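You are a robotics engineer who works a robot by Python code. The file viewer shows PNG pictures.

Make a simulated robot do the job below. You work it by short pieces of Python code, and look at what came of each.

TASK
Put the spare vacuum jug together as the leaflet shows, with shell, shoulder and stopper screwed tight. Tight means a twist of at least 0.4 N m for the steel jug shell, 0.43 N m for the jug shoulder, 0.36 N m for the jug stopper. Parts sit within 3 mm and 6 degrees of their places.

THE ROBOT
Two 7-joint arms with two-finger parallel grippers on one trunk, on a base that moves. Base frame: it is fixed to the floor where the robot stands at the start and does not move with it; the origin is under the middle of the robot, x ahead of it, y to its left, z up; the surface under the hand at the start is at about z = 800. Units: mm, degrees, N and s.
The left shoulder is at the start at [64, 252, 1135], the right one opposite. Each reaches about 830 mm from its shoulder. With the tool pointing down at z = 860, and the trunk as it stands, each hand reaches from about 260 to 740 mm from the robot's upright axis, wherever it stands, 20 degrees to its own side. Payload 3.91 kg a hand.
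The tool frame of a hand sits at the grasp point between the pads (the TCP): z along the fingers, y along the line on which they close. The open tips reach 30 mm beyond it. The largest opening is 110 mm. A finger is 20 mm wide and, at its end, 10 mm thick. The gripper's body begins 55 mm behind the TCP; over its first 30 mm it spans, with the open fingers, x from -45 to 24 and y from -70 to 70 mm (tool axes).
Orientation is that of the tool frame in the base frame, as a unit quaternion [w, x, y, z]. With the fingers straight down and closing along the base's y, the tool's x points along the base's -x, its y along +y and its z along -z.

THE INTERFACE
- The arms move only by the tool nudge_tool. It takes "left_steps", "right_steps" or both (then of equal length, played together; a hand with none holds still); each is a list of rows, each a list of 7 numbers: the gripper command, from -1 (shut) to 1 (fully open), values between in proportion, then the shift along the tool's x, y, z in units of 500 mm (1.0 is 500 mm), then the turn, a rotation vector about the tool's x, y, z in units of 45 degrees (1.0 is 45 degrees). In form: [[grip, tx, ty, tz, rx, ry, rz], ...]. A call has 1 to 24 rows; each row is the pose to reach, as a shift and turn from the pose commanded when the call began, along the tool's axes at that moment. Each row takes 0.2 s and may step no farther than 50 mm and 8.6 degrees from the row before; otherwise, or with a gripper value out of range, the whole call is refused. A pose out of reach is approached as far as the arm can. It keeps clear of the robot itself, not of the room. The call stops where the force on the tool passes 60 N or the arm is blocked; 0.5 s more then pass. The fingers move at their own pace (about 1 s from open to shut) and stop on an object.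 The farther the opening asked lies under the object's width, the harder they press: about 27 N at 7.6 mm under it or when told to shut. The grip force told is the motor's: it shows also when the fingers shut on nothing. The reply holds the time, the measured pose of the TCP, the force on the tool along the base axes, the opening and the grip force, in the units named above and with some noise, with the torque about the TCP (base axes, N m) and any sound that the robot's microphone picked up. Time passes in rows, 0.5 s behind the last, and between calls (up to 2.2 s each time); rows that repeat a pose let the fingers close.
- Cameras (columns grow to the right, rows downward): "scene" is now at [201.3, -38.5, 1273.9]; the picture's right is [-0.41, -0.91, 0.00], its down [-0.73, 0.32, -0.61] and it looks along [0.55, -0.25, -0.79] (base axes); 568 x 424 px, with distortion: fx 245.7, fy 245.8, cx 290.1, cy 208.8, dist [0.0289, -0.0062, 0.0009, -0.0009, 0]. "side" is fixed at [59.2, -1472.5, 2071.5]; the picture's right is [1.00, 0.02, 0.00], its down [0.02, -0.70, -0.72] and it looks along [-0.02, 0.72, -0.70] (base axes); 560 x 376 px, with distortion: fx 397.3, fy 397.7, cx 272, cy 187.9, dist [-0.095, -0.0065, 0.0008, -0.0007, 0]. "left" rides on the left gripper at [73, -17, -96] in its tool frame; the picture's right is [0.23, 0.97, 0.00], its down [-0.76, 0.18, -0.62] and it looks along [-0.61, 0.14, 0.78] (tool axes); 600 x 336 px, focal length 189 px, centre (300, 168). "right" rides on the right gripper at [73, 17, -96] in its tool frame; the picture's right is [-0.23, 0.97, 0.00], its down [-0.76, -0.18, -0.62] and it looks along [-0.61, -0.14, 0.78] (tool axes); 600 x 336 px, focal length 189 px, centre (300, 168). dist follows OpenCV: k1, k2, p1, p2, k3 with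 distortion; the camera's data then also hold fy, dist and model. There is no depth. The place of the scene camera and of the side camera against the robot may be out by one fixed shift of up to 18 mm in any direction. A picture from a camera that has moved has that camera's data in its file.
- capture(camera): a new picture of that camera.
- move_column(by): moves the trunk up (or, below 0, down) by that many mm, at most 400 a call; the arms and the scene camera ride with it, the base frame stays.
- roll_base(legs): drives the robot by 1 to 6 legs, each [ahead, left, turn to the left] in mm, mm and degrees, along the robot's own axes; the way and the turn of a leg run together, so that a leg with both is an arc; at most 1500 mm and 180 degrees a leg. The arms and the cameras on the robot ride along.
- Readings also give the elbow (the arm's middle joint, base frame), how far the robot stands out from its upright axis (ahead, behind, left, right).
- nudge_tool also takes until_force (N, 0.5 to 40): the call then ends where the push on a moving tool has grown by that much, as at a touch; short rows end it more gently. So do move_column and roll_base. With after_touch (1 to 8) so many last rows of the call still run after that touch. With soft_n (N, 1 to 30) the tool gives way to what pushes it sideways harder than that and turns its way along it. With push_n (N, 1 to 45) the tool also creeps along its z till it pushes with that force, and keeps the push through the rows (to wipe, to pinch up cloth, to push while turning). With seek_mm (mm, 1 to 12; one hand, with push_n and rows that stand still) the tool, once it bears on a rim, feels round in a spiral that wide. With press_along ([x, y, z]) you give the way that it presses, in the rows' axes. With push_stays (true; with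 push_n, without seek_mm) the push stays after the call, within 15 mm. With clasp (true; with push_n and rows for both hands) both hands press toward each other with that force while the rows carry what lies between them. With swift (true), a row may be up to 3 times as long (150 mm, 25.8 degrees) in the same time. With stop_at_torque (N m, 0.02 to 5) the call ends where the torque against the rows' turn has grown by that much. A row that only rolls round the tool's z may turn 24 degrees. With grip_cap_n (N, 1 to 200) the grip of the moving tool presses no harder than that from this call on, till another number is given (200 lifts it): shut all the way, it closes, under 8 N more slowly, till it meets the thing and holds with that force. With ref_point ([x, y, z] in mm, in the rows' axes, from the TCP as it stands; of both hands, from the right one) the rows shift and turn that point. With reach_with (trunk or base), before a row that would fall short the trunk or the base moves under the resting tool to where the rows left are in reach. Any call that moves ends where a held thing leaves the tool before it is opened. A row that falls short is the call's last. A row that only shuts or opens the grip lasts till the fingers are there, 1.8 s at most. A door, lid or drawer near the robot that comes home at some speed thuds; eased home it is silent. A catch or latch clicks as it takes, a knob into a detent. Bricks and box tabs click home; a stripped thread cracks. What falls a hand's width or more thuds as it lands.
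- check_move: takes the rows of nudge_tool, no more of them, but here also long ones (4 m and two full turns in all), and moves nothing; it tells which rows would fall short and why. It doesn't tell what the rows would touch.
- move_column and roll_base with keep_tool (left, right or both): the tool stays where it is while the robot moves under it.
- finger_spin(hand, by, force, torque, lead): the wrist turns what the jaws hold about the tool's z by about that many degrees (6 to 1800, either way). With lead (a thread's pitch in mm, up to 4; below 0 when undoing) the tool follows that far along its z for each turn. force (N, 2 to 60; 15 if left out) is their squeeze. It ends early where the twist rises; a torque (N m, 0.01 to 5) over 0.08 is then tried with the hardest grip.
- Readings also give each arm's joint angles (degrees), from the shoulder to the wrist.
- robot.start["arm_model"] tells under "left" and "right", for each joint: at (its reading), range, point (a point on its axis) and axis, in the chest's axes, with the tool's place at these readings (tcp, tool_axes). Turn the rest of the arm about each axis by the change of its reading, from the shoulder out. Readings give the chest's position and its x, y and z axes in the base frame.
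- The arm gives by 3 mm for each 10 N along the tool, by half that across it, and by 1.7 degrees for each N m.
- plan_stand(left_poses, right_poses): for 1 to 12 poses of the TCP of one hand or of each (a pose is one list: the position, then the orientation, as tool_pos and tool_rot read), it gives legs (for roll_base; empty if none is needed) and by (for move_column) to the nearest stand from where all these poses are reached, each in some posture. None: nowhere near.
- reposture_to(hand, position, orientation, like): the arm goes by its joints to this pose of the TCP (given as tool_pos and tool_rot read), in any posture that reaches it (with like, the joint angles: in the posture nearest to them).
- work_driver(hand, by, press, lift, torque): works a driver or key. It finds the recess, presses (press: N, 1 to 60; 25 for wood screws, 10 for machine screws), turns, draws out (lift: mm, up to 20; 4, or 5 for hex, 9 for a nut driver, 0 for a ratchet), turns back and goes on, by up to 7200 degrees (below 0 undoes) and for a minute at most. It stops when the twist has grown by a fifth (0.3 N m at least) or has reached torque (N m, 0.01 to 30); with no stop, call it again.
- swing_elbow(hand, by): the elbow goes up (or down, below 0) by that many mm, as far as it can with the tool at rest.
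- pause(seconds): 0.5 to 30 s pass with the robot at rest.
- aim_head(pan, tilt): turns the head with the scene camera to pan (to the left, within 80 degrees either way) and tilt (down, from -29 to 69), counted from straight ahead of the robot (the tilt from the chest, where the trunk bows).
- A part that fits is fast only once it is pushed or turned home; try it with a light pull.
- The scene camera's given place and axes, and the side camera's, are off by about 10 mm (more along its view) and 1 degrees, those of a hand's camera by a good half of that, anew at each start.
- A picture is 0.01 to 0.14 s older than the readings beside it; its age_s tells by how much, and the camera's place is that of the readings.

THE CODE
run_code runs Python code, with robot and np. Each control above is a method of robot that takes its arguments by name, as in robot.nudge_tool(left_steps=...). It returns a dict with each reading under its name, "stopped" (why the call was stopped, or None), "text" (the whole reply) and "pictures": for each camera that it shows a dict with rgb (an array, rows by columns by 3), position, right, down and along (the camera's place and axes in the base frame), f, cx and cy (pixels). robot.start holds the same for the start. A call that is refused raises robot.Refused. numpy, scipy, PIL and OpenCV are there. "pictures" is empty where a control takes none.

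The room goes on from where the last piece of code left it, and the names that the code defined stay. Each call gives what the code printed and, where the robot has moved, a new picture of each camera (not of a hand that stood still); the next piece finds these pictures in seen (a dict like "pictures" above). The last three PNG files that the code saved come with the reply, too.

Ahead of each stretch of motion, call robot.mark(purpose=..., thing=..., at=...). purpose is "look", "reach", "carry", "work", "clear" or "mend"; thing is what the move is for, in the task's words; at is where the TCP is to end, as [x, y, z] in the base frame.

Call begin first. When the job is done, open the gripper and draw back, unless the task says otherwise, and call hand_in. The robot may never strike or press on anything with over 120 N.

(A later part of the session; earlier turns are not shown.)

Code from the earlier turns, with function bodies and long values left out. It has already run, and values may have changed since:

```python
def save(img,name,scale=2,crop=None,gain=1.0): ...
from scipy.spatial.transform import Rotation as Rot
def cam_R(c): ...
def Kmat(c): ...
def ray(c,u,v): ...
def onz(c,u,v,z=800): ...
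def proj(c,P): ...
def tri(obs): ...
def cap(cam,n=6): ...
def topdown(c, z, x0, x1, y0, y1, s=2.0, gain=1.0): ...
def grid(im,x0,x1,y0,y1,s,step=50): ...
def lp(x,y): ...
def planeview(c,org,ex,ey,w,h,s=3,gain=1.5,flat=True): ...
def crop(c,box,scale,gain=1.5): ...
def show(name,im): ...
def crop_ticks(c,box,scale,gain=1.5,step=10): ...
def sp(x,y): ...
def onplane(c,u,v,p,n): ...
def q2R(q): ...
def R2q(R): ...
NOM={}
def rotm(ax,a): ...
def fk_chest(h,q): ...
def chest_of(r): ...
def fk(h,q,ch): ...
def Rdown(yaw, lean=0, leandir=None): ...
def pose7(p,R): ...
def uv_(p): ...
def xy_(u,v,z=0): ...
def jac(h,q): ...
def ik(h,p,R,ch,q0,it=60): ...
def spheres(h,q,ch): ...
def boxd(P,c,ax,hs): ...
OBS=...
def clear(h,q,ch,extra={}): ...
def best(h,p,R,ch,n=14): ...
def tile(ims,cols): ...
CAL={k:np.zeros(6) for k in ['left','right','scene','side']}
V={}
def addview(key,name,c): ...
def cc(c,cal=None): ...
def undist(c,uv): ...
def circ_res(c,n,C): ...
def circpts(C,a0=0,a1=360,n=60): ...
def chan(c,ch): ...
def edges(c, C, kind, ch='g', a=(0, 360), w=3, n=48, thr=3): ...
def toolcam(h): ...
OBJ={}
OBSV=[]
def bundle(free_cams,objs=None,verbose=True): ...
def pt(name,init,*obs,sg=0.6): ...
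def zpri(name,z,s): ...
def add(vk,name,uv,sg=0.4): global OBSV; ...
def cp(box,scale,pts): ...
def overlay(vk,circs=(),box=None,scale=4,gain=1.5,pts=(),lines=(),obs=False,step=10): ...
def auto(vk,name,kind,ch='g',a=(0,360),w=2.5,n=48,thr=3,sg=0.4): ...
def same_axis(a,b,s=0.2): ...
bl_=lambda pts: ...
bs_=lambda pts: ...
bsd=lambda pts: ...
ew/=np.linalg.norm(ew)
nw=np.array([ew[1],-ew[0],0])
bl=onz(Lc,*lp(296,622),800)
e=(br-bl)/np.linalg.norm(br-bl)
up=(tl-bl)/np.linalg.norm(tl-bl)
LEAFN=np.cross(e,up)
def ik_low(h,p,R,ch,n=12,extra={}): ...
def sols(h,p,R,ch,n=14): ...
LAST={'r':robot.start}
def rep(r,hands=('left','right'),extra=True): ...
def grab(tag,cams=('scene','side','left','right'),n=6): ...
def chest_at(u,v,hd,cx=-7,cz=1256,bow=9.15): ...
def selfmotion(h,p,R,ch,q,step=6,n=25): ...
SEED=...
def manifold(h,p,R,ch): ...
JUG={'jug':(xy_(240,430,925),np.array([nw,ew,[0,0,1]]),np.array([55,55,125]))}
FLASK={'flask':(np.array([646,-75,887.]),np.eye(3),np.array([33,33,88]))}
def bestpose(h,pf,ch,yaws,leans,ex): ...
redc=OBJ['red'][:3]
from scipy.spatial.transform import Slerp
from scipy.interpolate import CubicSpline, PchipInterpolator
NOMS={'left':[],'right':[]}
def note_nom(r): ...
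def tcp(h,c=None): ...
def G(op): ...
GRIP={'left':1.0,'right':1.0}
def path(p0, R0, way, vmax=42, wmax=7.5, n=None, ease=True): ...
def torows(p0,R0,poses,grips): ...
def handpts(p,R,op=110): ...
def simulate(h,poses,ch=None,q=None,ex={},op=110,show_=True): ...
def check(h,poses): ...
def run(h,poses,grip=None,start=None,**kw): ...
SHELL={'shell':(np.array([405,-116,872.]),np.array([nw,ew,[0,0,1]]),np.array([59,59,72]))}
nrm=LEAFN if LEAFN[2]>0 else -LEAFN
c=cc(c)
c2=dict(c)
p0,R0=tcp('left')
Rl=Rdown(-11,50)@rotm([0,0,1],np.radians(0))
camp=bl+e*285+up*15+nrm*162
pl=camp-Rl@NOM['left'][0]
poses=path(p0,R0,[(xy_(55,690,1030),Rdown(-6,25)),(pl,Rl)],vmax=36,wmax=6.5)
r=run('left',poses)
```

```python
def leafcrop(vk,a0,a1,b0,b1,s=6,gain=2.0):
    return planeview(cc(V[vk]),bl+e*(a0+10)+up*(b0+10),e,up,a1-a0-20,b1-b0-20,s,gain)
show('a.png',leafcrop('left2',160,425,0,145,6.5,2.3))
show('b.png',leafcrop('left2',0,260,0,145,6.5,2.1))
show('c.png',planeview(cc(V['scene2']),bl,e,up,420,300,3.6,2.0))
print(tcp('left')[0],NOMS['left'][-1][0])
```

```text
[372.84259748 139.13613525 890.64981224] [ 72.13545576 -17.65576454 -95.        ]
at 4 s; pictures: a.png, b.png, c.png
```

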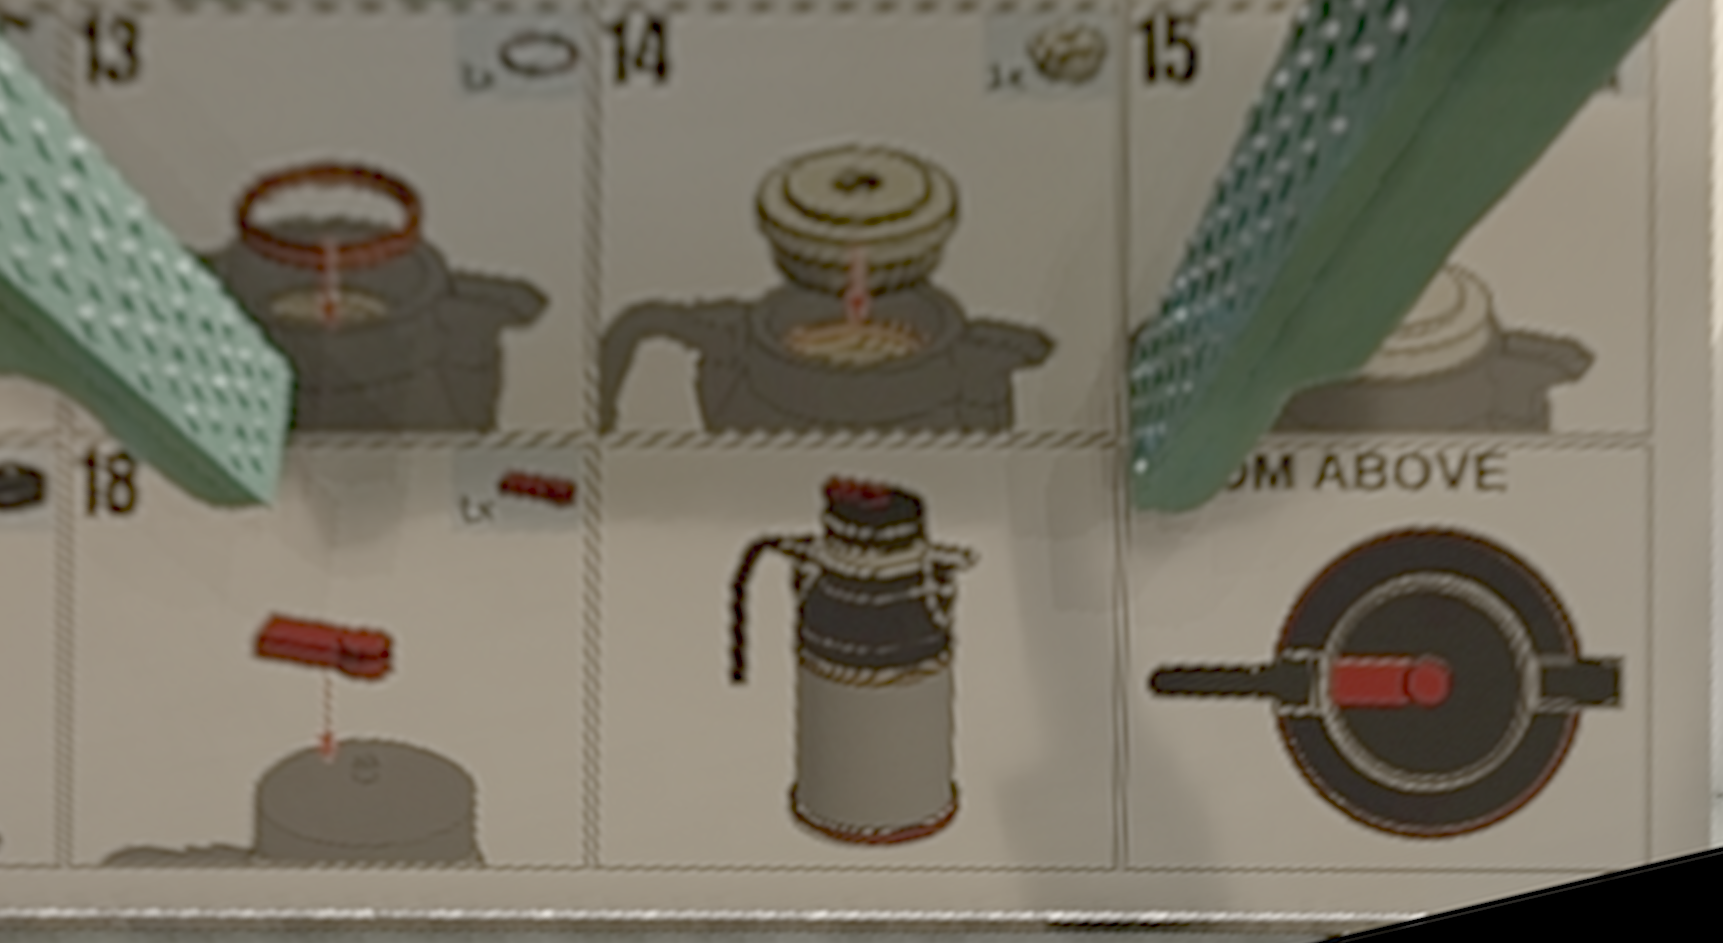

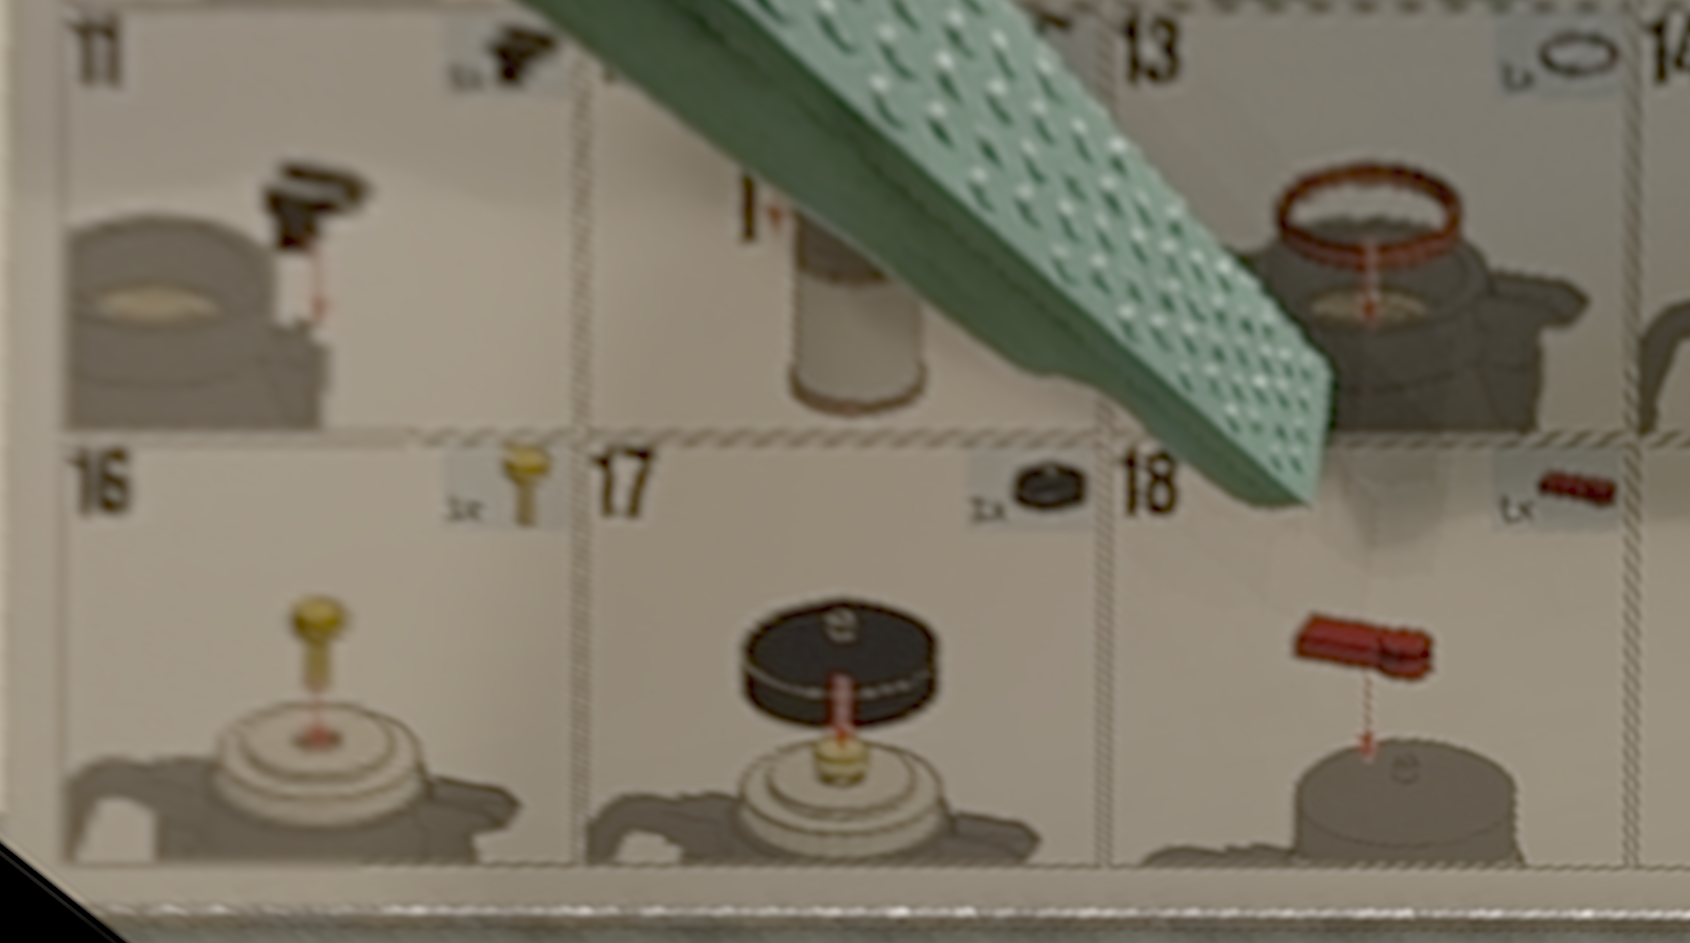

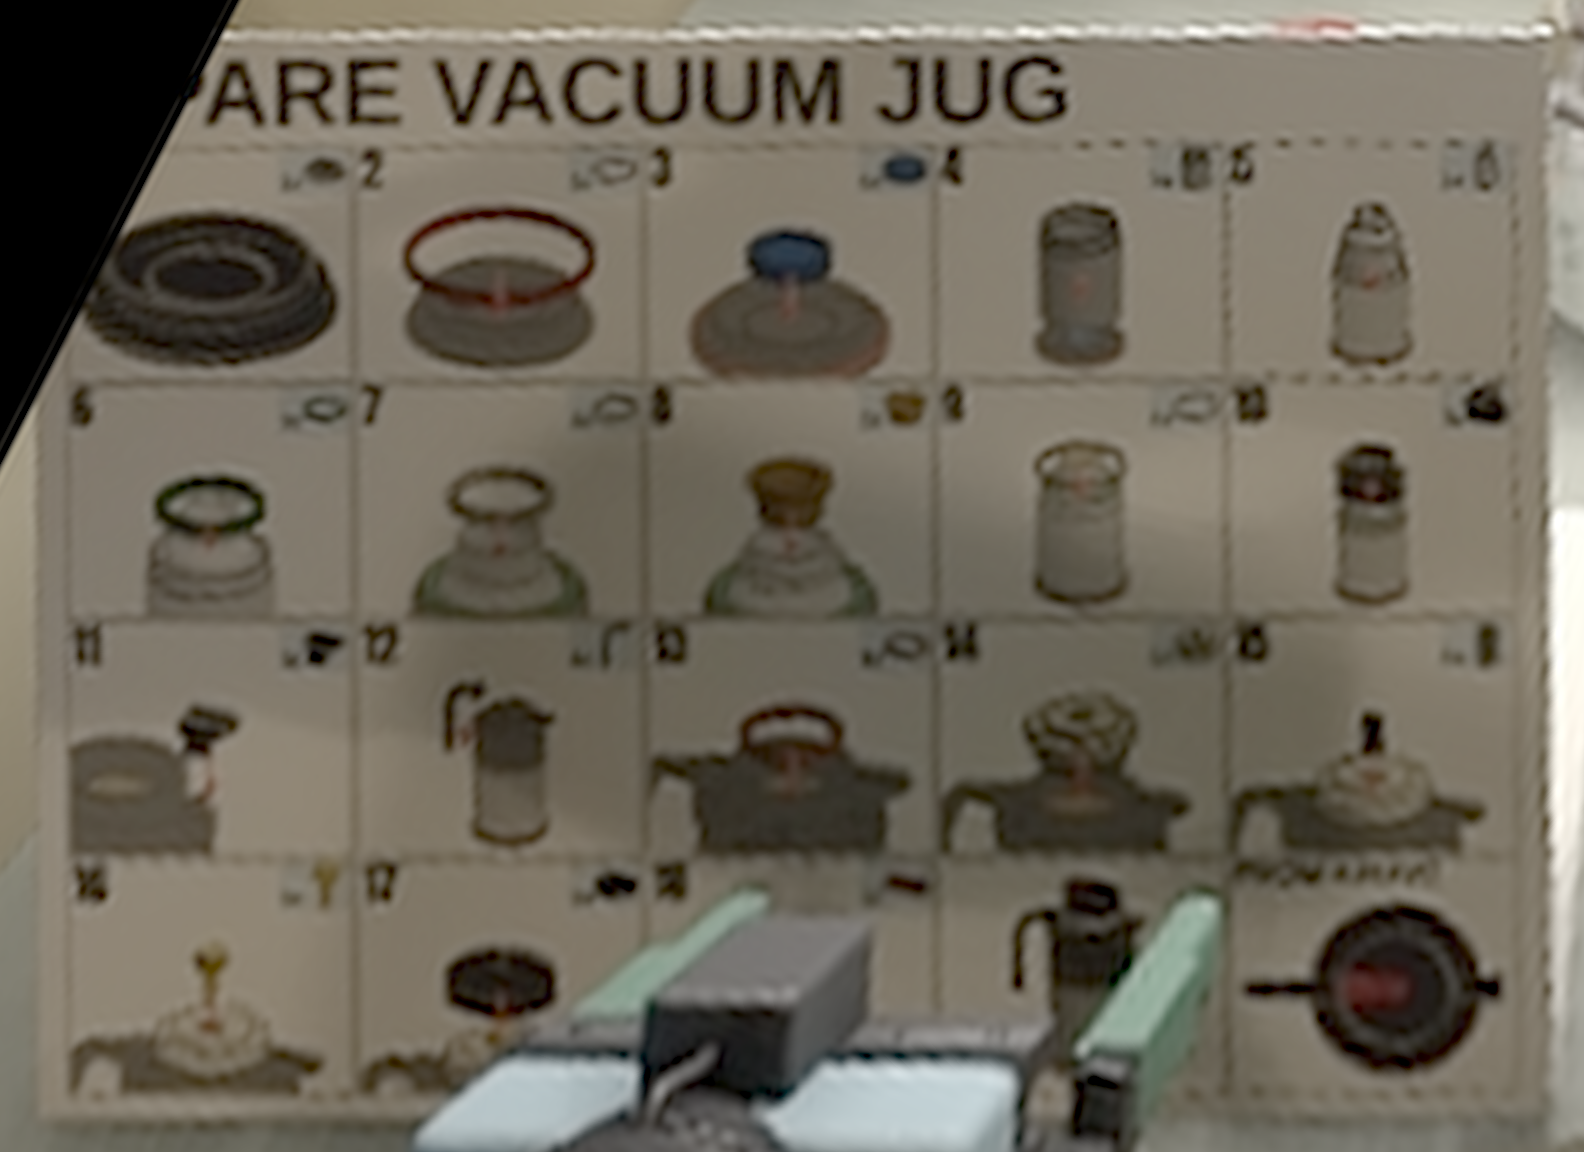

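```python
print(r.keys(), r['pictures'].keys())
Sc=cc(V['side1'])
print('left wall',[uv_(onz(Sc,*cp((200,0),4,[p])[0],0)).round(0) for p in [(10,705),(340,740)]])
print('robot',uv_([-1.5,3.1]),xy_(-132,500))
p0,R0=tcp('left')
pr=np.array([325,265,1140.]);Rr_=Rdown(-25)
poses=path(p0,R0,[(np.array([325,190,1000.]),Rdown(-17,28)),(pr,Rr_)],vmax=42,wmax=7)
q=simulate('left',poses,ex=SHELL);check('left',poses)
chA=chest_at(-132,500,0)
print(clear('left',q,chA),uv_(fk('left',q,chA)[2][3]),uv_(fk('left',q,chA)[0]))
print(clear('right',np.array(LAST['r']['right_joint angles']),chA))
```

```text
dict_keys(['stopped', 'text', 'time', 'left_tool_pos', 'left_tool_rot', 'left_ft_force', 'left_wrist_torque', 'left_opening', 'left_grip_force', 'left_joint angles', 'left_elbow', 'right_tool_pos', 'right_tool_rot', 'right_ft_force', 'right_wrist_torque', 'right_opening', 'right_grip_force', 'right_joint angles', 'right_elbow', "left joints allow a turn about the tool's z of", 'trunk travel left (down, up)', 'robot x, y, heading', 'stands out', 'chest position', 'chest axes', 'head pan, tilt', 'pictures']) dict_keys([])
left wall [array([-974., 1214.]), array([-335., 1245.])]
robot [-318.32026056  548.96358851] [172.05414137 -80.51598237   0.        ]
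ik short at 2 4.5
ik short at 3 9.6
ik short at 4 2.5
rows 9 end q [108.  63. -86. 130. 102. -97.  43.] elbow [ 182.  535. 1286.] {'leaflet': (41, 0), 'cabinet': (316, 8), 'wall': (511, 0), 'counter': (82, 0), 'shell': (126, 0)}
left hand would fall short: row 4, 5 (row 4: joint 4 at its end (1 is at the shoulder); short by 33.0 mm and 6.0 degrees; another posture of the arm reaches the last pose; with reach_with the robot looks for a place from which the rows are in reach)
{'leaflet': np.float64(119.07722433560991), 'cabinet': np.float64(69.7309984281545), 'wall': np.float64(291.2522629463706), 'counter': np.float64(382.14407558234916)} [  54.95802599 1035.65133991] [196.24970527 765.68961942]
{'leaflet': np.float64(470.77540213344423), 'cabinet': np.float64(101.09210392064665), 'wall': np.float64(331.54914120783144), 'counter': np.float64(437.46762732585216)}
at 4 s; pictures: scene, side
```

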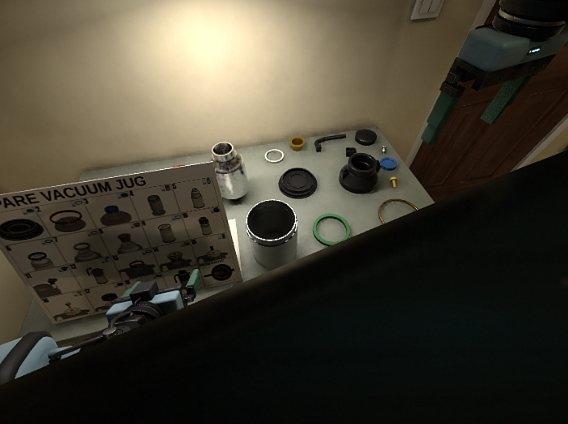

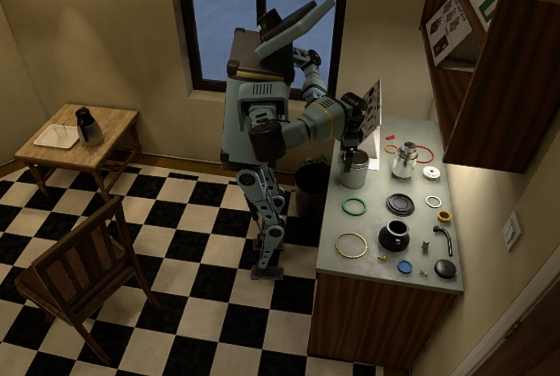

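```python
def reach_ok(h,poses):
    p0,R0=tcp(h);t=robot.check_move(**{h+'_steps':torows(p0,R0,poses,[GRIP[h]]*len(poses))})['text']
    if not t.startswith('every row'): print(t)
    return t.startswith('every row')
pr=np.array([335,255,1140.])
poses=path(p0,R0,[(np.array([385,180,1000.]),Rdown(-17,22)),(pr,Rr_)],vmax=42,wmax=7)
q=simulate('left',poses,ex=SHELL)
if reach_ok('left',poses):
    robot.mark(purpose='reach',thing='red base ring',at=xy_(205,755,1140).tolist())
    r=run('left',poses)
    q=np.array(r['left_joint angles']);print(clear('left',q,chA))
    if r['stopped'] is None and min(clear('left',q,chA).values())>40:
        robot.mark(purpose='reach',thing='jug base',at=xy_(160,100,1193).tolist())
        r=robot.roll_base(legs=[[178,-72,-11]]);print(r['text']);LAST['r']=r
        print(uv_(r['robot x, y, heading']))
```

```text
rows 10 end q [109.  61. -88. 128. 101. -96.  43.] elbow [ 194.  527. 1292.] {'leaflet': (23, 0), 'cabinet': (301, 7), 'wall': (491, 1), 'counter': (75, 0), 'shell': (124, 0)}
t 6.7 stopped: None
left [334.7, 255.2, 1140.6] [0.001, 0.216, 0.976, -0.001] F [-0.1, 0.1, 1.4] T [-0.01, 0.01, 0.0] open 110.1 grip 0.0 
   q [108.6, 60.6, -86.8, 128.2, 101.3, -96.1, 43.3] elbow [192.4, 528.7, 1288.6]
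  | left joints allow a turn about the tool's z of: [210.0, -130.0]
   tcp [ 332.   254.8 1139.6] err [-3.  -0.2 -0.4] [-0.08 -0.14 -0.1 ]
{'leaflet': np.float64(119.66857022885219), 'cabinet': np.float64(60.913457674028834), 'wall': np.float64(281.98631609209434), 'counter': np.float64(382.30538651639426)}
time: 10.3
left_tool_pos: [390.4, 219.5, 1137.7]
left_tool_rot: [0.0, 0.239, 0.971, -0.001]
left_ft_force: [0.0, 0.3, -0.1]
left_wrist_torque: [0.02, -0.02, -0.01]
left_opening: 110.1
left_grip_force: 0.1
left_joint angles: [108.6, 60.5, -86.9, 128.1, 101.3, -96.2, 43.4]
left_elbow: [262.1, 498.4, 1291.0]
right_tool_pos: [316.1, -433.4, 1195.6]
right_tool_rot: [0.001, 0.024, 1.0, -0.001]
right_ft_force: [-0.3, -0.7, 0.0]
right_wrist_torque: [-0.01, -0.01, 0.04]
right_opening: 110.1
right_grip_force: 0.0
right_joint angles: [11.6, 108.4, 11.9, 125.6, 113.6, -91.0, 37.2]
right_elbow: [48.3, -585.7, 1369.2]
trunk travel left (down, up): [-508.0, 6.0]
robot x, y, heading: [44.1, -19.5, -2.5]
stands out: [383.0, 280.0, 591.0, 644.0]
chest position: [31.9, -18.4, 1257.0]
chest axes: [[0.9878, -0.0462, -0.1485], [0.0467, 0.9989, 0.0], [0.1483, -0.0069, 0.9889]]
head pan, tilt: [-24.0, 52.6]
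stops so far: 1
stopped in leg 1: the robot was blocked (the scanner: something stands in the base's way); the commanded pose is now the measured one
[-269.24574575  535.47982062]
at 10 s; pictures: scene, right, left, side
```

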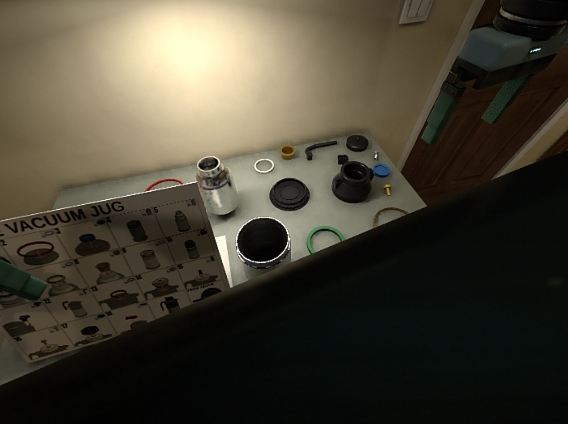

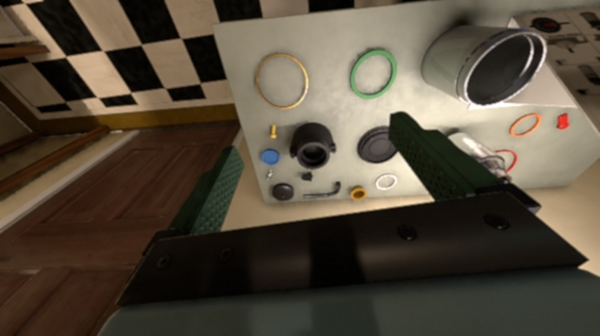

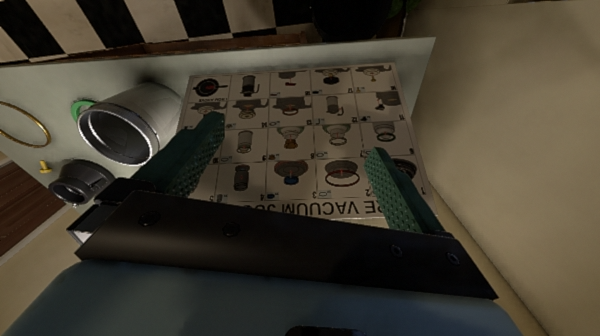

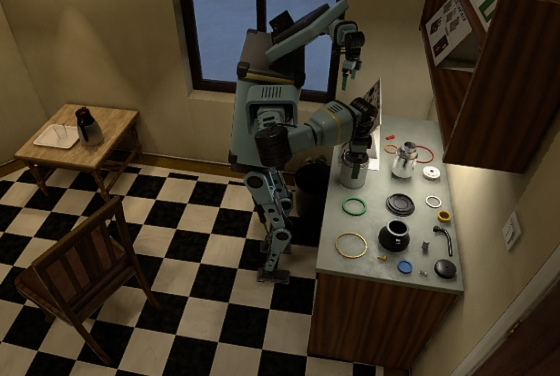

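```python
grab('3',n=4)
for h in ['left','right']:
    c=V[h+'3'];Rt=q2R(r[h+'_tool_rot']);print(h,Rt.T@(c['position']-np.array(r[h+'_tool_pos'])))
for n,(p,h,yaw) in dict(cup=([765,-345,845],'right',0),cap=([695,-610,835],'right',0),stopper=([780,-80,845],'left',-30),red=([730,40,832],'left',-60),cupL=([765,-345,845],'left',-40),redR=([730,40,832],'right',30)).items():
    print(n,robot.plan_stand(**{h+'_poses':[pose7(p,Rdown(yaw))]})['text'].replace('\n',' '))
for stand in [(-275,480,-45),(-275,540,-45),(-275,540,-60),(-275,540,-75)]:
    ch=chest_at(*stand);print(stand,uv_(ch[0]+ch[1]@np.array([20,252,0])).round(0))
    print('  red',bestpose('left',lambda y:np.r_[redc[:2]+62.4*np.array([np.sin(np.radians(y)),-np.cos(np.radians(y))]),831],ch,[-90,-50,-10],[0],FLASK))
    print('  orange',bestpose('left',lambda y:[638,120,831],ch,[-60,0],[-10,0],JUG))
    print('  lever',bestpose('left',lambda y:[655,215,832],ch,[20],[-15,0],JUG))
    print('  stopper',bestpose('left',lambda y:[780,-80,845],ch,[-20],[0,15],JUG))
```

```text
left [ 73.82552874 -17.7837305  -95.50094363]
right [ 72.3209259   15.05432    -94.67777525]
cup legs: [[-75.0, -150.0, 0.0], [0.0, 0.0, 60.0]] by: -200.0
cap legs: [[-75.0, -375.0, 0.0], [0.0, 0.0, 60.0]] by: -200.0
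stopper legs: [[-75.0, -75.0, 0.0], [0.0, 0.0, -60.0]] by: -200.0
red legs: [[-75.0, 0.0, 0.0], [0.0, 0.0, -60.0]] by: -200.0
cupL legs: [[375.0, -900.0, 0.0]] by: -100.0
redR legs: [[-75.0, 75.0, 0.0], [0.0, 0.0, 60.0]] by: -200.0
(-275, 480, -45) [-88. 649.]
  red (42, -10, 0, [50, 76, -71, 65, 93, -59, 32], 1178, 'flask')
  orange (42, 0, -10, [-44, 114, -27, 91, 158, -25, 9], 1307, 'leaflet')
  lever (30, 20, -15, [-25, 102, -45, 75, 163, -41, 10], 1279, 'leaflet')
  stopper (54, -20, 15, [102, 66, -141, 72, 96, -33, 44], 1238, 'wall')
(-275, 540, -45) [-88. 709.]
  red (47, -90, 0, [108, 81, -146, 84, 99, -44, -35], 1240, 'leaflet')
  orange (41, 0, -10, [-44, 113, -16, 95, 134, -27, 35], 1302, 'leaflet')
  lever (38, 20, -15, [-36, 107, -34, 83, 163, -35, 17], 1292, 'leaflet')
  stopper (54, -20, 15, [98, 60, -135, 70, 93, -37, 50], 1229, 'wall')
(-275, 540, -60) [-50. 655.]
  red (59, -90, 0, [74, 103, -118, 91, 98, -38, -37], 1261, 'leaflet')
  orange (41, 0, -10, [45, 106, -105, 100, 117, -29, 40], 1300, 'leaflet')
  lever (43, 20, -15, [46, 106, -120, 85, 163, -34, 10], 1296, 'leaflet')
  stopper (54, -20, 15, [-16, 80, -5, 83, 70, -49, 52], 1187, 'wall')
(-275, 540, -75) [-28. 593.]
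  red (42, -10, 0, [95, 116, -135, 80, 104, -43, 33], 1242, 'flask')
  orange (24, -60, 0, [61, 119, -138, 105, -74, 8, 169], 1324, 'cabinet')
  lever (20, 20, -15, [89, 135, -146, 79, 132, -46, 21], 1267, 'leaflet')
  stopper (54, -20, 15, [117, 121, -135, 89, 67, -49, 48], 1185, 'wall')
at 10 s; pictures: scene, side
```

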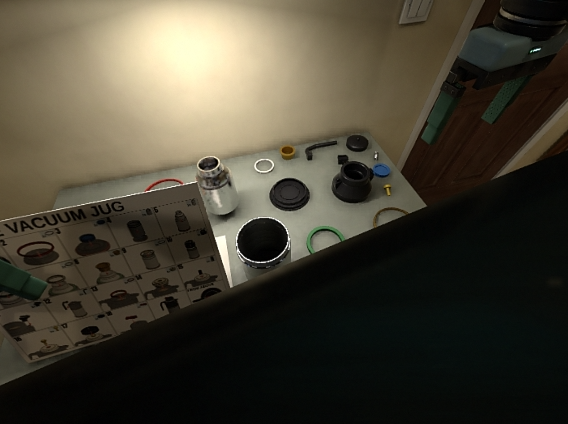

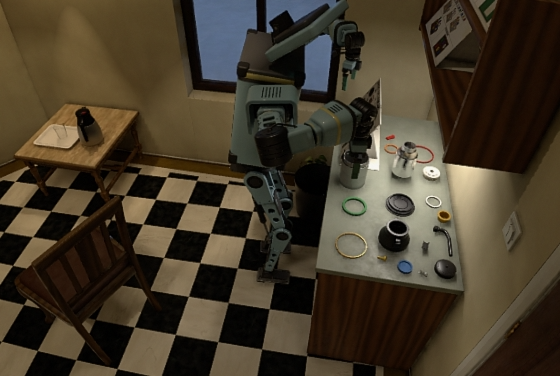

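```python
def orth(M): U,_,Vt=np.linalg.svd(M); return U@Vt
Rn=orth(np.array([[0.2266,0.974,0],[-0.7613,0.1771,-0.6237],[-0.6075,0.1413,0.7816]]))
Fm=np.diag([1,-1,1.])
NOM['left']=(np.array([73,-17,-96.]),Rn);NOM['right']=(np.array([73,17,-96.]),np.diag([-1,1,1.])@Rn@Fm)
print(NOM['right'][1].round(4))
for vk in ['scene3','right3','left3']:
    print(vk,auto(vk,'shelltop','ridge',w=3,thr=8,a=(-100,100) if vk=='scene3' else (0,360)))
auto('right3','green_m','ridge','green',w=2.5,thr=1,sg=.6);auto('right3','brass','ridge','yel',w=2.5,thr=2,sg=.5);auto('left3','brass','ridge','yel',w=3,thr=3,sg=.5)
auto('scene3','b_seat','valley',w=2,thr=2);auto('right3','orange','ridge','red',w=2,thr=2,sg=.5);auto('scene3','white','ridge',w=1.5,thr=3,sg=.5)
auto('scene3','red','ridge','red',w=2,thr=3);auto('right3','red','ridge','red',w=2,thr=3,sg=.5)
bundle(['left','right','scene','side'])
def vres(vk):
    c=cc(V[vk]);return [(o[1],len(o[2]),round(float(np.sqrt(np.mean(circ_res(c,undist(c,o[2]),OBJ[o[1]])**2))),2)) for o in OBSV if o[0]==vk and len(OBJ[o[1]])==4]
for vk in V: print(vk,vres(vk))
```

```text
[[-0.2266  0.974  -0.    ]
 [-0.7613 -0.1771 -0.6237]
 [-0.6075 -0.1413  0.7816]]
scene3 48
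right3 48
left3 48
left [ 0.44 -0.78  4.16 -0.1   0.04 -0.56] +- [0.23 0.36 0.37 0.08 0.05 0.07]
right [-9.27  0.18  8.25  0.34  0.76 -0.08] +- [0.24 0.42 0.38 0.09 0.06 0.06]
scene [-2.91  8.28 -1.85 -0.62 -0.5   0.14] +- [0.75 0.77 0.74 0.07 0.08 0.08]
side [ 3.94 10.33 22.03  0.15  0.1   0.27] +- [6.37 6.64 7.43 0.22 0.23 0.2 ]
shelltop [ 405.7 -116.5  943.    55. ] +- [0.3 0.3 0.4 0.1]
brass [ 354.  -494.1  804.    59.4] +- [0.6 0.5 0.8 0.2]
leafBR [358.   -9.6 801. ] +- [0.6 0.9 1.2]
pinhead [ 478.5 -561.6  814. ] +- [2.4 2.4 3.1]
blue [ 547.3 -597.4  808.2] +- [2.7 2.6 3.2]
basec [ 595.  -273.5  813.7] +- [1.4 1.  1.5]
ctrBR [ 749.7 -698.9  799.4] +- [4.5 4.7 2. ]
ctrFR [ 208.8 -595.5  799. ] +- [1.4 2.2 2.3]
green_m [ 394.  -285.4  808.3   47.3] +- [0.6 0.4 0.8 0.2]
b_rim [ 597.5 -274.   823.8   50.3] +- [0.9 0.8 1.  0.4]
b_seat [ 597.5 -274.   811.4   30. ] +- [0.9 0.8 1.  0.2]
b_fl [ 597.5 -274.   800.7   63.5] +- [0.9 0.7 0.9 0.5]
b_t2 [ 597.5 -274.   813.7   60. ] +- [0.9 0.8 1.5 0.9]
s_top [ 530.7 -463.4  876.4   38.2] +- [1.2 0.8 1.1 0.5]
s_bot [ 530.7 -463.4  800.7   58.4] +- [1.2 0.8 1.2 1.3]
white [ 752.4 -251.8  805.9   31.3] +- [1.4 0.8 1.3 0.3]
red [776.3  79.5 804.8  62.3] +- [1.4 0.8 1.2 0.4]
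orange [636.6 117.9 805.3  30.8] +- [1.9 2.4 1.9 0.3]
f_top [645.7 -73.7 975.2  24.1] +- [1.9 0.6 1.5 0.5]
worst [('left1', 'shelltop', 2.0), ('left1', 'green_m', 2.0), ('left0', 'shelltop', 1.7), ('side0', 's_top', 1.6), ('left0', 'leafBR', 1.5)]
scene0 [('shelltop', 48, 0.18), ('brass', 48, 0.31), ('green_m', 48, 0.55), ('b_rim', 6, 0.35), ('b_fl', 5, 0.34), ('b_t2', 5, 0.21), ('s_top', 6, 0.36), ('s_bot', 4, 0.42), ('f_top', 4, 0.52), ('b_seat', 48, 0.37), ('white', 48, 0.09)]
side0 [('brass', 48, 0.09), ('green_m', 48, 0.12), ('s_top', 4, 0.66), ('f_top', 4, 0.43), ('red', 30, 0.1), ('orange', 48, 0.24), ('white', 48, 0.14)]
left0 [('shelltop', 32, 0.68), ('b_rim', 7, 0.33), ('b_fl', 6, 0.29), ('b_t2', 5, 0.17), ('b_seat', 47, 0.39)]
right0 [('shelltop', 47, 0.51), ('brass', 48, 0.22), ('green_m', 47, 0.45), ('s_top', 6, 0.33), ('s_bot', 3, 0.07), ('orange', 48, 0.19)]
scene1 [('shelltop', 48, 0.17), ('green_m', 48, 0.36), ('b_seat', 45, 0.3), ('white', 48, 0.08)]
side1 []
left1 [('shelltop', 33, 0.82), ('green_m', 20, 1.18), ('b_seat', 48, 0.48), ('red', 35, 0.18), ('f_top', 4, 0.21)]
right1 [('shelltop', 48, 0.26), ('green_m', 48, 0.23), ('brass', 48, 0.2), ('orange', 48, 0.28)]
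left2 []
scene2 []
scene3 [('shelltop', 48, 0.19), ('b_seat', 48, 0.26), ('white', 48, 0.08), ('red', 20, 0.19)]
side3 []
left3 [('shelltop', 48, 0.53), ('brass', 31, 0.21)]
right3 [('shelltop', 48, 0.48), ('green_m', 48, 0.52), ('brass', 48, 0.36), ('orange', 48, 0.33), ('red', 19, 0.28)]
at 10 s; pictures: none, as the robot has not moved
```

```python
robot.mark(purpose='reach',thing='jug base',at=[597,-274,845])
r=robot.roll_base(legs=[[-18,-5,-50.5]]);rep(r);print(r['robot x, y, heading'],uv_(r['robot x, y, heading']))
r=robot.aim_head(pan=40,tilt=48);LAST['r']=r;print(r['head pan, tilt'],r['stopped'])
print(clear('left',np.array(r['left_joint angles']),chest_of(r)))
```

```text
t 13.3 stopped: None
left [428.7, -134.8, 1138.5] [0.0, 0.634, 0.773, -0.001] F [-0.2, -0.4, -0.7] T [0.0, 0.0, -0.02] open 110.1 grip 0.0 
   q [108.6, 60.5, -86.9, 128.1, 101.3, -96.2, 43.4] elbow [566.2, 139.2, 1289.3]
right [-126.1, -487.5, 1196.0] [0.001, 0.454, 0.891, -0.002] F [0.6, 1.1, 0.6] T [0.0, -0.04, -0.01] open 110.1 grip 0.1 
   q [11.6, 108.4, 11.9, 125.6, 113.6, -91.0, 37.2] elbow [-414.5, -372.5, 1367.6]
  | stops so far: 1
[26.8, -15.0, -54.0] [-287.08653915  536.59610506]
[39.9, 48.1] None
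{'leaflet': np.float64(151.7489357108586), 'cabinet': np.float64(45.84478207760007), 'wall': np.float64(270.6582112413478), 'counter': np.float64(387.00251667415273)}
at 15 s; pictures: scene, right, left, side
```

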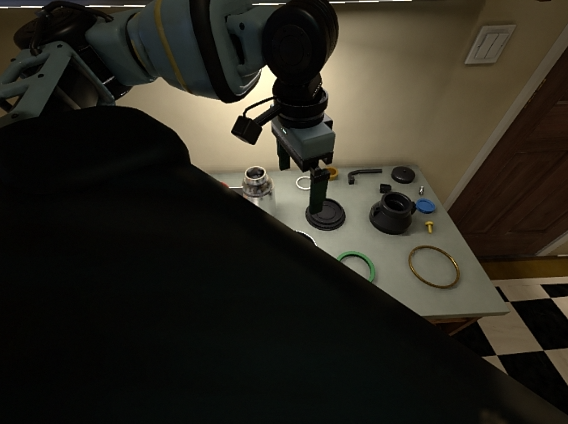

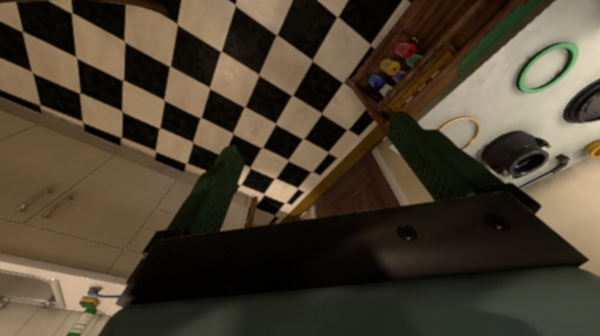

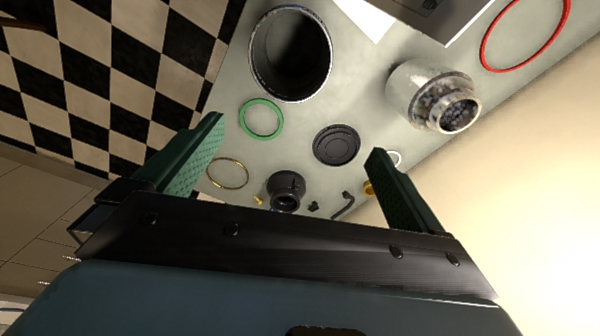

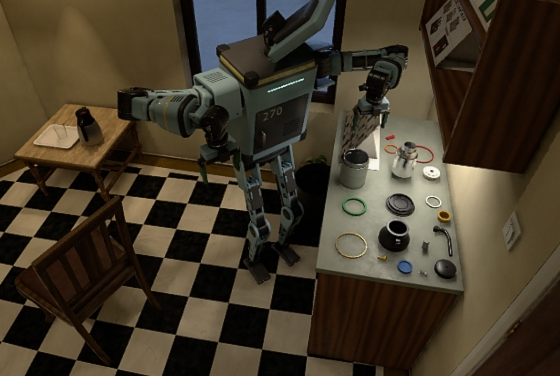

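```python
grab('4',n=4)
auto('left4','shelltop','ridge',w=3,thr=8);auto('left4','green_m','ridge','green',w=2.5,thr=1,sg=.7);auto('left4','brass','ridge','yel',w=2.5,thr=3,sg=.5);auto('left4','red','ridge','red',w=3,thr=3);auto('left4','b_seat','valley',w=2,thr=1)
auto('right4','green_m','ridge','green',w=3.5,thr=1,sg=.7)
auto('scene4','brass','ridge','yel',w=3,thr=3,sg=.5);auto('scene4','b_seat','valley',w=2,thr=1)
bundle(['left','right','scene','side'],verbose=False)
for k in CAL: print(k,CAL[k].round(2))
for o in ['shelltop','b_rim','b_seat','red','brass','green_m']: print(o,OBJ[o].round(1))
for vk in ['left4','right4','scene4']: print(vk,vres(vk))
g=chan(V['scene4'],'g')
for u_ in (100,250,330,400):
    v_=np.argmax(g[:12,u_]);P=[onz(cc(V['scene4']),u_,v_,z) for z in (1300,1325,1350)];print(u_,v_,[uv_(p).round(0) for p in P])
show('a.png',overlay('left4',['b_rim','b_seat','b_fl','red','f_top'],(290,0,600,200),4,1.4))
```

```text
left [ 0.72 -0.87  3.15 -0.06  0.05 -0.55]
right [-9.07 -0.02  8.03  0.37  0.72 -0.11]
scene [-2.12  8.58 -2.21 -0.63 -0.53  0.18]
side [ 3.2   7.68 20.89  0.1   0.1   0.39]
shelltop [ 405.  -116.7  943.1   55. ]
b_rim [ 596.5 -274.1  824.1   50.2]
b_seat [ 596.5 -274.1  811.7   30. ]
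red [776.6  79.8 803.9  62.8]
brass [ 353.3 -494.   804.3   59.4]
green_m [ 393.1 -285.1  809.5   47.2]
left4 [('shelltop', 48, 0.39), ('green_m', 48, 0.32), ('brass', 41, 0.22), ('red', 35, 0.21), ('b_seat', 45, 0.37)]
right4 [('green_m', 48, 1.04)]
scene4 [('brass', 48, 0.17), ('b_seat', 42, 0.44)]
100 6 [array([475., 873.]), array([322., 791.]), array([170., 710.])]
250 11 [array([418., 570.]), array([279., 559.]), array([139., 548.])]
330 2 [array([484., 407.]), array([330., 434.]), array([175., 460.])]
400 0 [array([484., 259.]), array([329., 320.]), array([175., 381.])]
at 15 s; pictures: a.png
```

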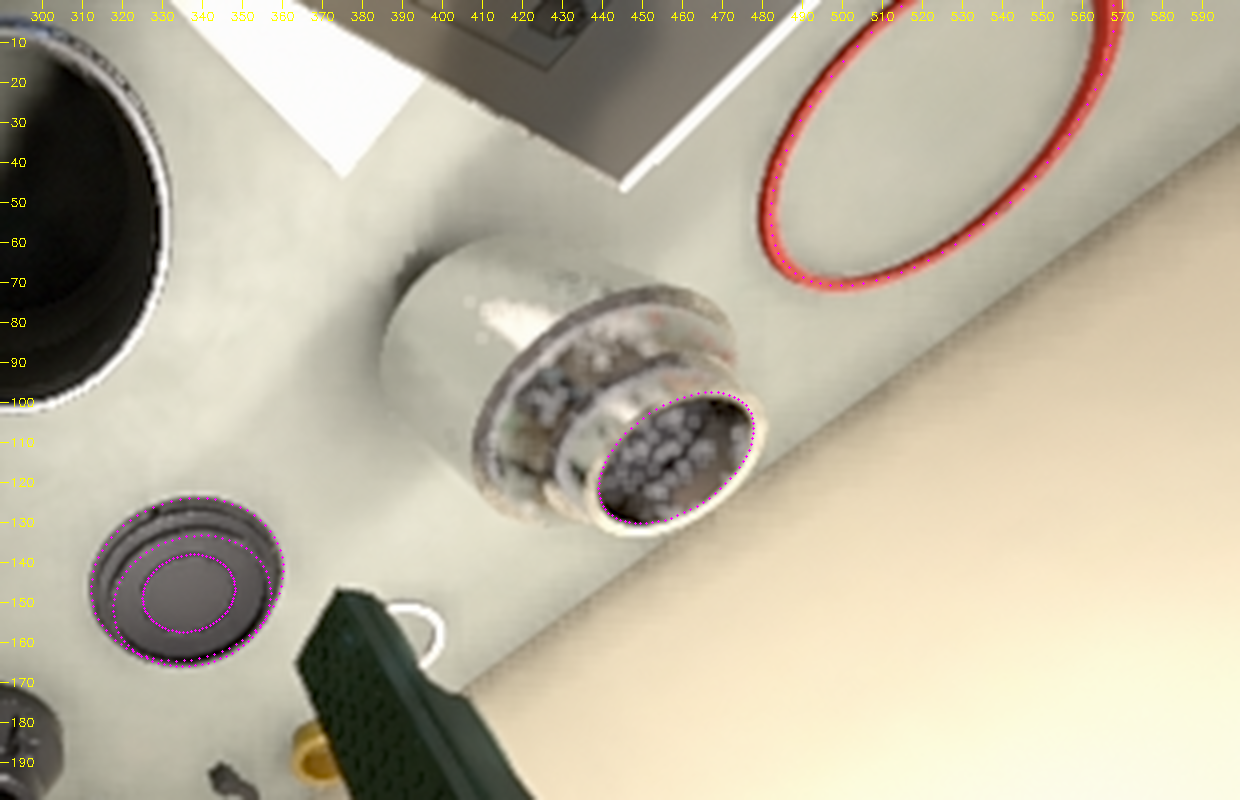

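```python
OBS['cabinet']=(xy_(323+120,550,1324+300),np.array([nw,ew,[0,0,1]]),np.array([120,520,300]))
def ramp(a,b,n,i0=0,i1=None):
    i1=n-1 if i1 is None else i1
    return [a+(b-a)*float(np.clip((i-i0+1)/(i1-i0+1),0,1)) for i in range(n)]
p0,R0=tcp('left');Rb=Rdown(-55)
pb=np.r_[OBJ['b_rim'][:2],895]
poses=path(p0,R0,[(np.array([545,-232,1040.]),Rdown(-62)),(pb,Rb)])
q=simulate('left',poses,ex={**SHELL,**FLASK})
q=simulate('left',path(pb,Rb,[(pb-[0,0,51],Rb),(np.r_[xy_(240,430)[:2],855],Rb),(xy_(240,430,844),Rb)]),q=q,ex={**SHELL,**FLASK},op=76)
```

```text
rows 10 end q [ 85.  38. -96.  67.  85. -72.  29.] elbow [ 539.   13. 1183.] {'leaflet': (54, 9), 'cabinet': (39, 3), 'wall': (148, 9), 'counter': (65, 9), 'shell': (70, 9), 'flask': (74, 9)}
rows 5 end q [  80.   45. -101.   87.   77.  -66.   46.] elbow [ 548.   58. 1166.] {'leaflet': (-7, 4), 'cabinet': (121, 3), 'wall': (148, 0), 'counter': (14, 4), 'shell': (-20, 4), 'flask': (57, 1)}
at 15 s; pictures: none, as the robot has not moved
```

```python
EX={**SHELL,**FLASK}
def ringpt(c,yaw,R_=62.6,side=1,z=831): 
    return np.r_[np.array(c[:2])+side*R_*np.array([np.sin(np.radians(yaw)),-np.cos(np.radians(yaw))]),z]
for yaw,side in [(-90,1),(-65,1),(-40,1),(-110,1)]:
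    Rk=Rdown(yaw);pk=ringpt(OBJ['red'],yaw,side=side)
    print(yaw,pk.round(0))
    poses=path(p0,R0,[(np.array([560,-70,1085.]),Rdown((-79+yaw)/2)),(np.r_[pk[:2]-[25,10],1030],Rk),(np.r_[pk[:2],885],Rk)])
    q=simulate('left',poses,ex=EX,op=30)
    q=simulate('left',[(pk,Rk)],q=q,ex=EX,op=30)
    ch=chest_of(LAST['r'])
    print('   ',[(round(fk('left',qq,ch)[2][3][2]),round(min(v for k,v in clear('left',qq,ch,EX).items() if k!='counter'))) for qq in selfmotion('left',pk,Rk,ch,q,10,8)])
```

```text
-90 [714.  80. 831.]
rows 14 end q [  85.   84. -108.   84.   92.  -59.  -36.] elbow [ 533.  275. 1231.] {'leaflet': (34, 3), 'cabinet': (23, 6), 'wall': (100, 13), 'counter': (55, 13), 'shell': (126, 3), 'flask': (65, 5)}
rows 1 end q [  80.   79. -111.   78.   96.  -51.  -38.] elbow [ 542.  249. 1214.] {'leaflet': (28, 0), 'cabinet': (122, 0), 'wall': (100, 0), 'counter': (1, 0), 'shell': (199, 0), 'flask': (77, 0)}
    [(1214, 28), (1219, 31), (1225, 34), (1231, 37), (1238, 41), (1242, 43), (1209, 26), (1204, 23), (1199, 21), (1195, 19), (1189, 16), (1184, 14), (1178, 11), (1171, 8)]
-65 [720.  53. 831.]
rows 14 end q [  85.   81. -106.   82.   92.  -60.  -10.] elbow [ 541.  255. 1226.] {'leaflet': (38, 3), 'cabinet': (21, 6), 'wall': (88, 13), 'counter': (55, 13), 'shell': (125, 3), 'flask': (25, 13)}
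rows 1 end q [  79.   75. -109.   75.   95.  -52.  -12.] elbow [ 548.  230. 1207.] {'leaflet': (35, 0), 'cabinet': (119, 0), 'wall': (88, 0), 'counter': (1, 0), 'shell': (194, 0), 'flask': (25, 0)}
    [(1207, 33), (1213, 33), (1220, 33), (1227, 33), (1234, 33), (1242, 33), (1201, 32), (1195, 29), (1188, 26), (1182, 24), (1175, 21), (1168, 18), (1160, 13), (1151, 7)]
-40 [736.  32. 831.]
rows 14 end q [  84.   76. -104.   76.   94.  -62.   13.] elbow [ 549.  231. 1219.] {'leaflet': (41, 3), 'cabinet': (16, 7), 'wall': (77, 12), 'counter': (55, 13), 'shell': (125, 3), 'flask': (13, 13)}
rows 1 end q [  77.   71. -106.   69.   97.  -54.   10.] elbow [ 553.  207. 1197.] {'leaflet': (45, 0), 'cabinet': (118, 0), 'wall': (77, 0), 'counter': (1, 0), 'shell': (209, 0), 'flask': (13, 0)}
    [(1197, 13), (1204, 13), (1212, 13), (1219, 13), (1227, 13), (1235, 13), (1238, 13), (1190, 13), (1183, 13), (1175, 13), (1167, 13), (1159, 13), (1150, 13), (1141, 4), (1130, -5)]
-110 [718. 101. 831.]
rows 14 end q [  86.   86. -109.   84.   93.  -59.  -59.] elbow [ 528.  285. 1234.] {'leaflet': (31, 3), 'cabinet': (22, 6), 'wall': (103, 13), 'counter': (55, 13), 'shell': (126, 3), 'flask': (65, 5)}
rows 1 end q [  80.   80. -113.   77.   97.  -50.  -62.] elbow [ 539.  258. 1217.] {'leaflet': (27, 0), 'cabinet': (124, 0), 'wall': (103, 0), 'counter': (1, 0), 'shell': (223, 0), 'flask': (103, 0)}
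    [(1217, 27), (1222, 30), (1227, 32), (1232, 35), (1238, 38), (1240, 40), (1213, 25), (1209, 23), (1205, 21), (1201, 19), (1197, 17), (1192, 14), (1187, 12), (1182, 9)]
at 15 s; pictures: none, as the robot has not moved
```

```python
yaw=-78;Rk=Rdown(yaw);pk=ringpt(OBJ['red'],yaw)
poses=path(p0,R0,[(xy_(250,505,1060),Rk),(xy_(325,640,1030),Rk),(np.r_[pk[:2]-[8,0],975],Rk),(np.r_[pk[:2],880],Rk)])
q=simulate('left',poses,ex=EX,op=40);simulate('left',[(pk,Rk)],q=q,ex=EX,op=30)
if reach_ok('left',poses):
    robot.mark(purpose='reach',thing='red base ring',at=pk.tolist())
    r=run('left',poses,ramp(1,G(24),len(poses),0,7))
    print(clear('left',np.array(r['left_joint angles']),chest_of(r),EX))
    grab('5',('left','side'),n=5)
    show('a.png',overlay('left5',['red'],(150,30,520,220),4,1.3))
    show('b.png',overlay('side5',[],(340,40,460,190),5,1.5))
```

```text
rows 15 end q [  83.   82. -106.   83.   92.  -59.  -24.] elbow [ 537.  264. 1227.] {'leaflet': (48, 14), 'cabinet': (34, 5), 'wall': (96, 14), 'counter': (50, 14), 'shell': (102, 3), 'flask': (25, 8)}
rows 1 end q [  78.   77. -108.   77.   95.  -52.  -25.] elbow [ 545.  241. 1210.] {'leaflet': (30, 0), 'cabinet': (121, 0), 'wall': (96, 0), 'counter': (1, 0), 'shell': (196, 0), 'flask': (50, 0)}
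t 18.5 stopped: None
left [716.0, 68.2, 878.4] [-0.003, 0.632, 0.775, 0.0] F [-0.7, -0.7, 0.2] T [0.0, 0.01, 0.0] open 23.8 grip 0.0 
   q [77.9, 82.2, -99.9, 82.5, 91.3, -59.8, -24.1] elbow [538.2, 262.3, 1226.1]
  | left joints allow a turn about the tool's z of: [140.0, -190.0]
  | stops so far: 1
   tcp [715.2  67.7 876.9] err [-0.2  0.9 -3.1] [ 0.16  0.31 -0.22]
{'leaflet': np.float64(45.1188278469365), 'cabinet': np.float64(117.3912825965592), 'wall': np.float64(97.05635690793358), 'counter': np.float64(126.52716777391231), 'shell': np.float64(197.47875175413702), 'flask': np.float64(57.24116103383176)}
at 19 s; pictures: scene, left, side, a.png, b.png
```

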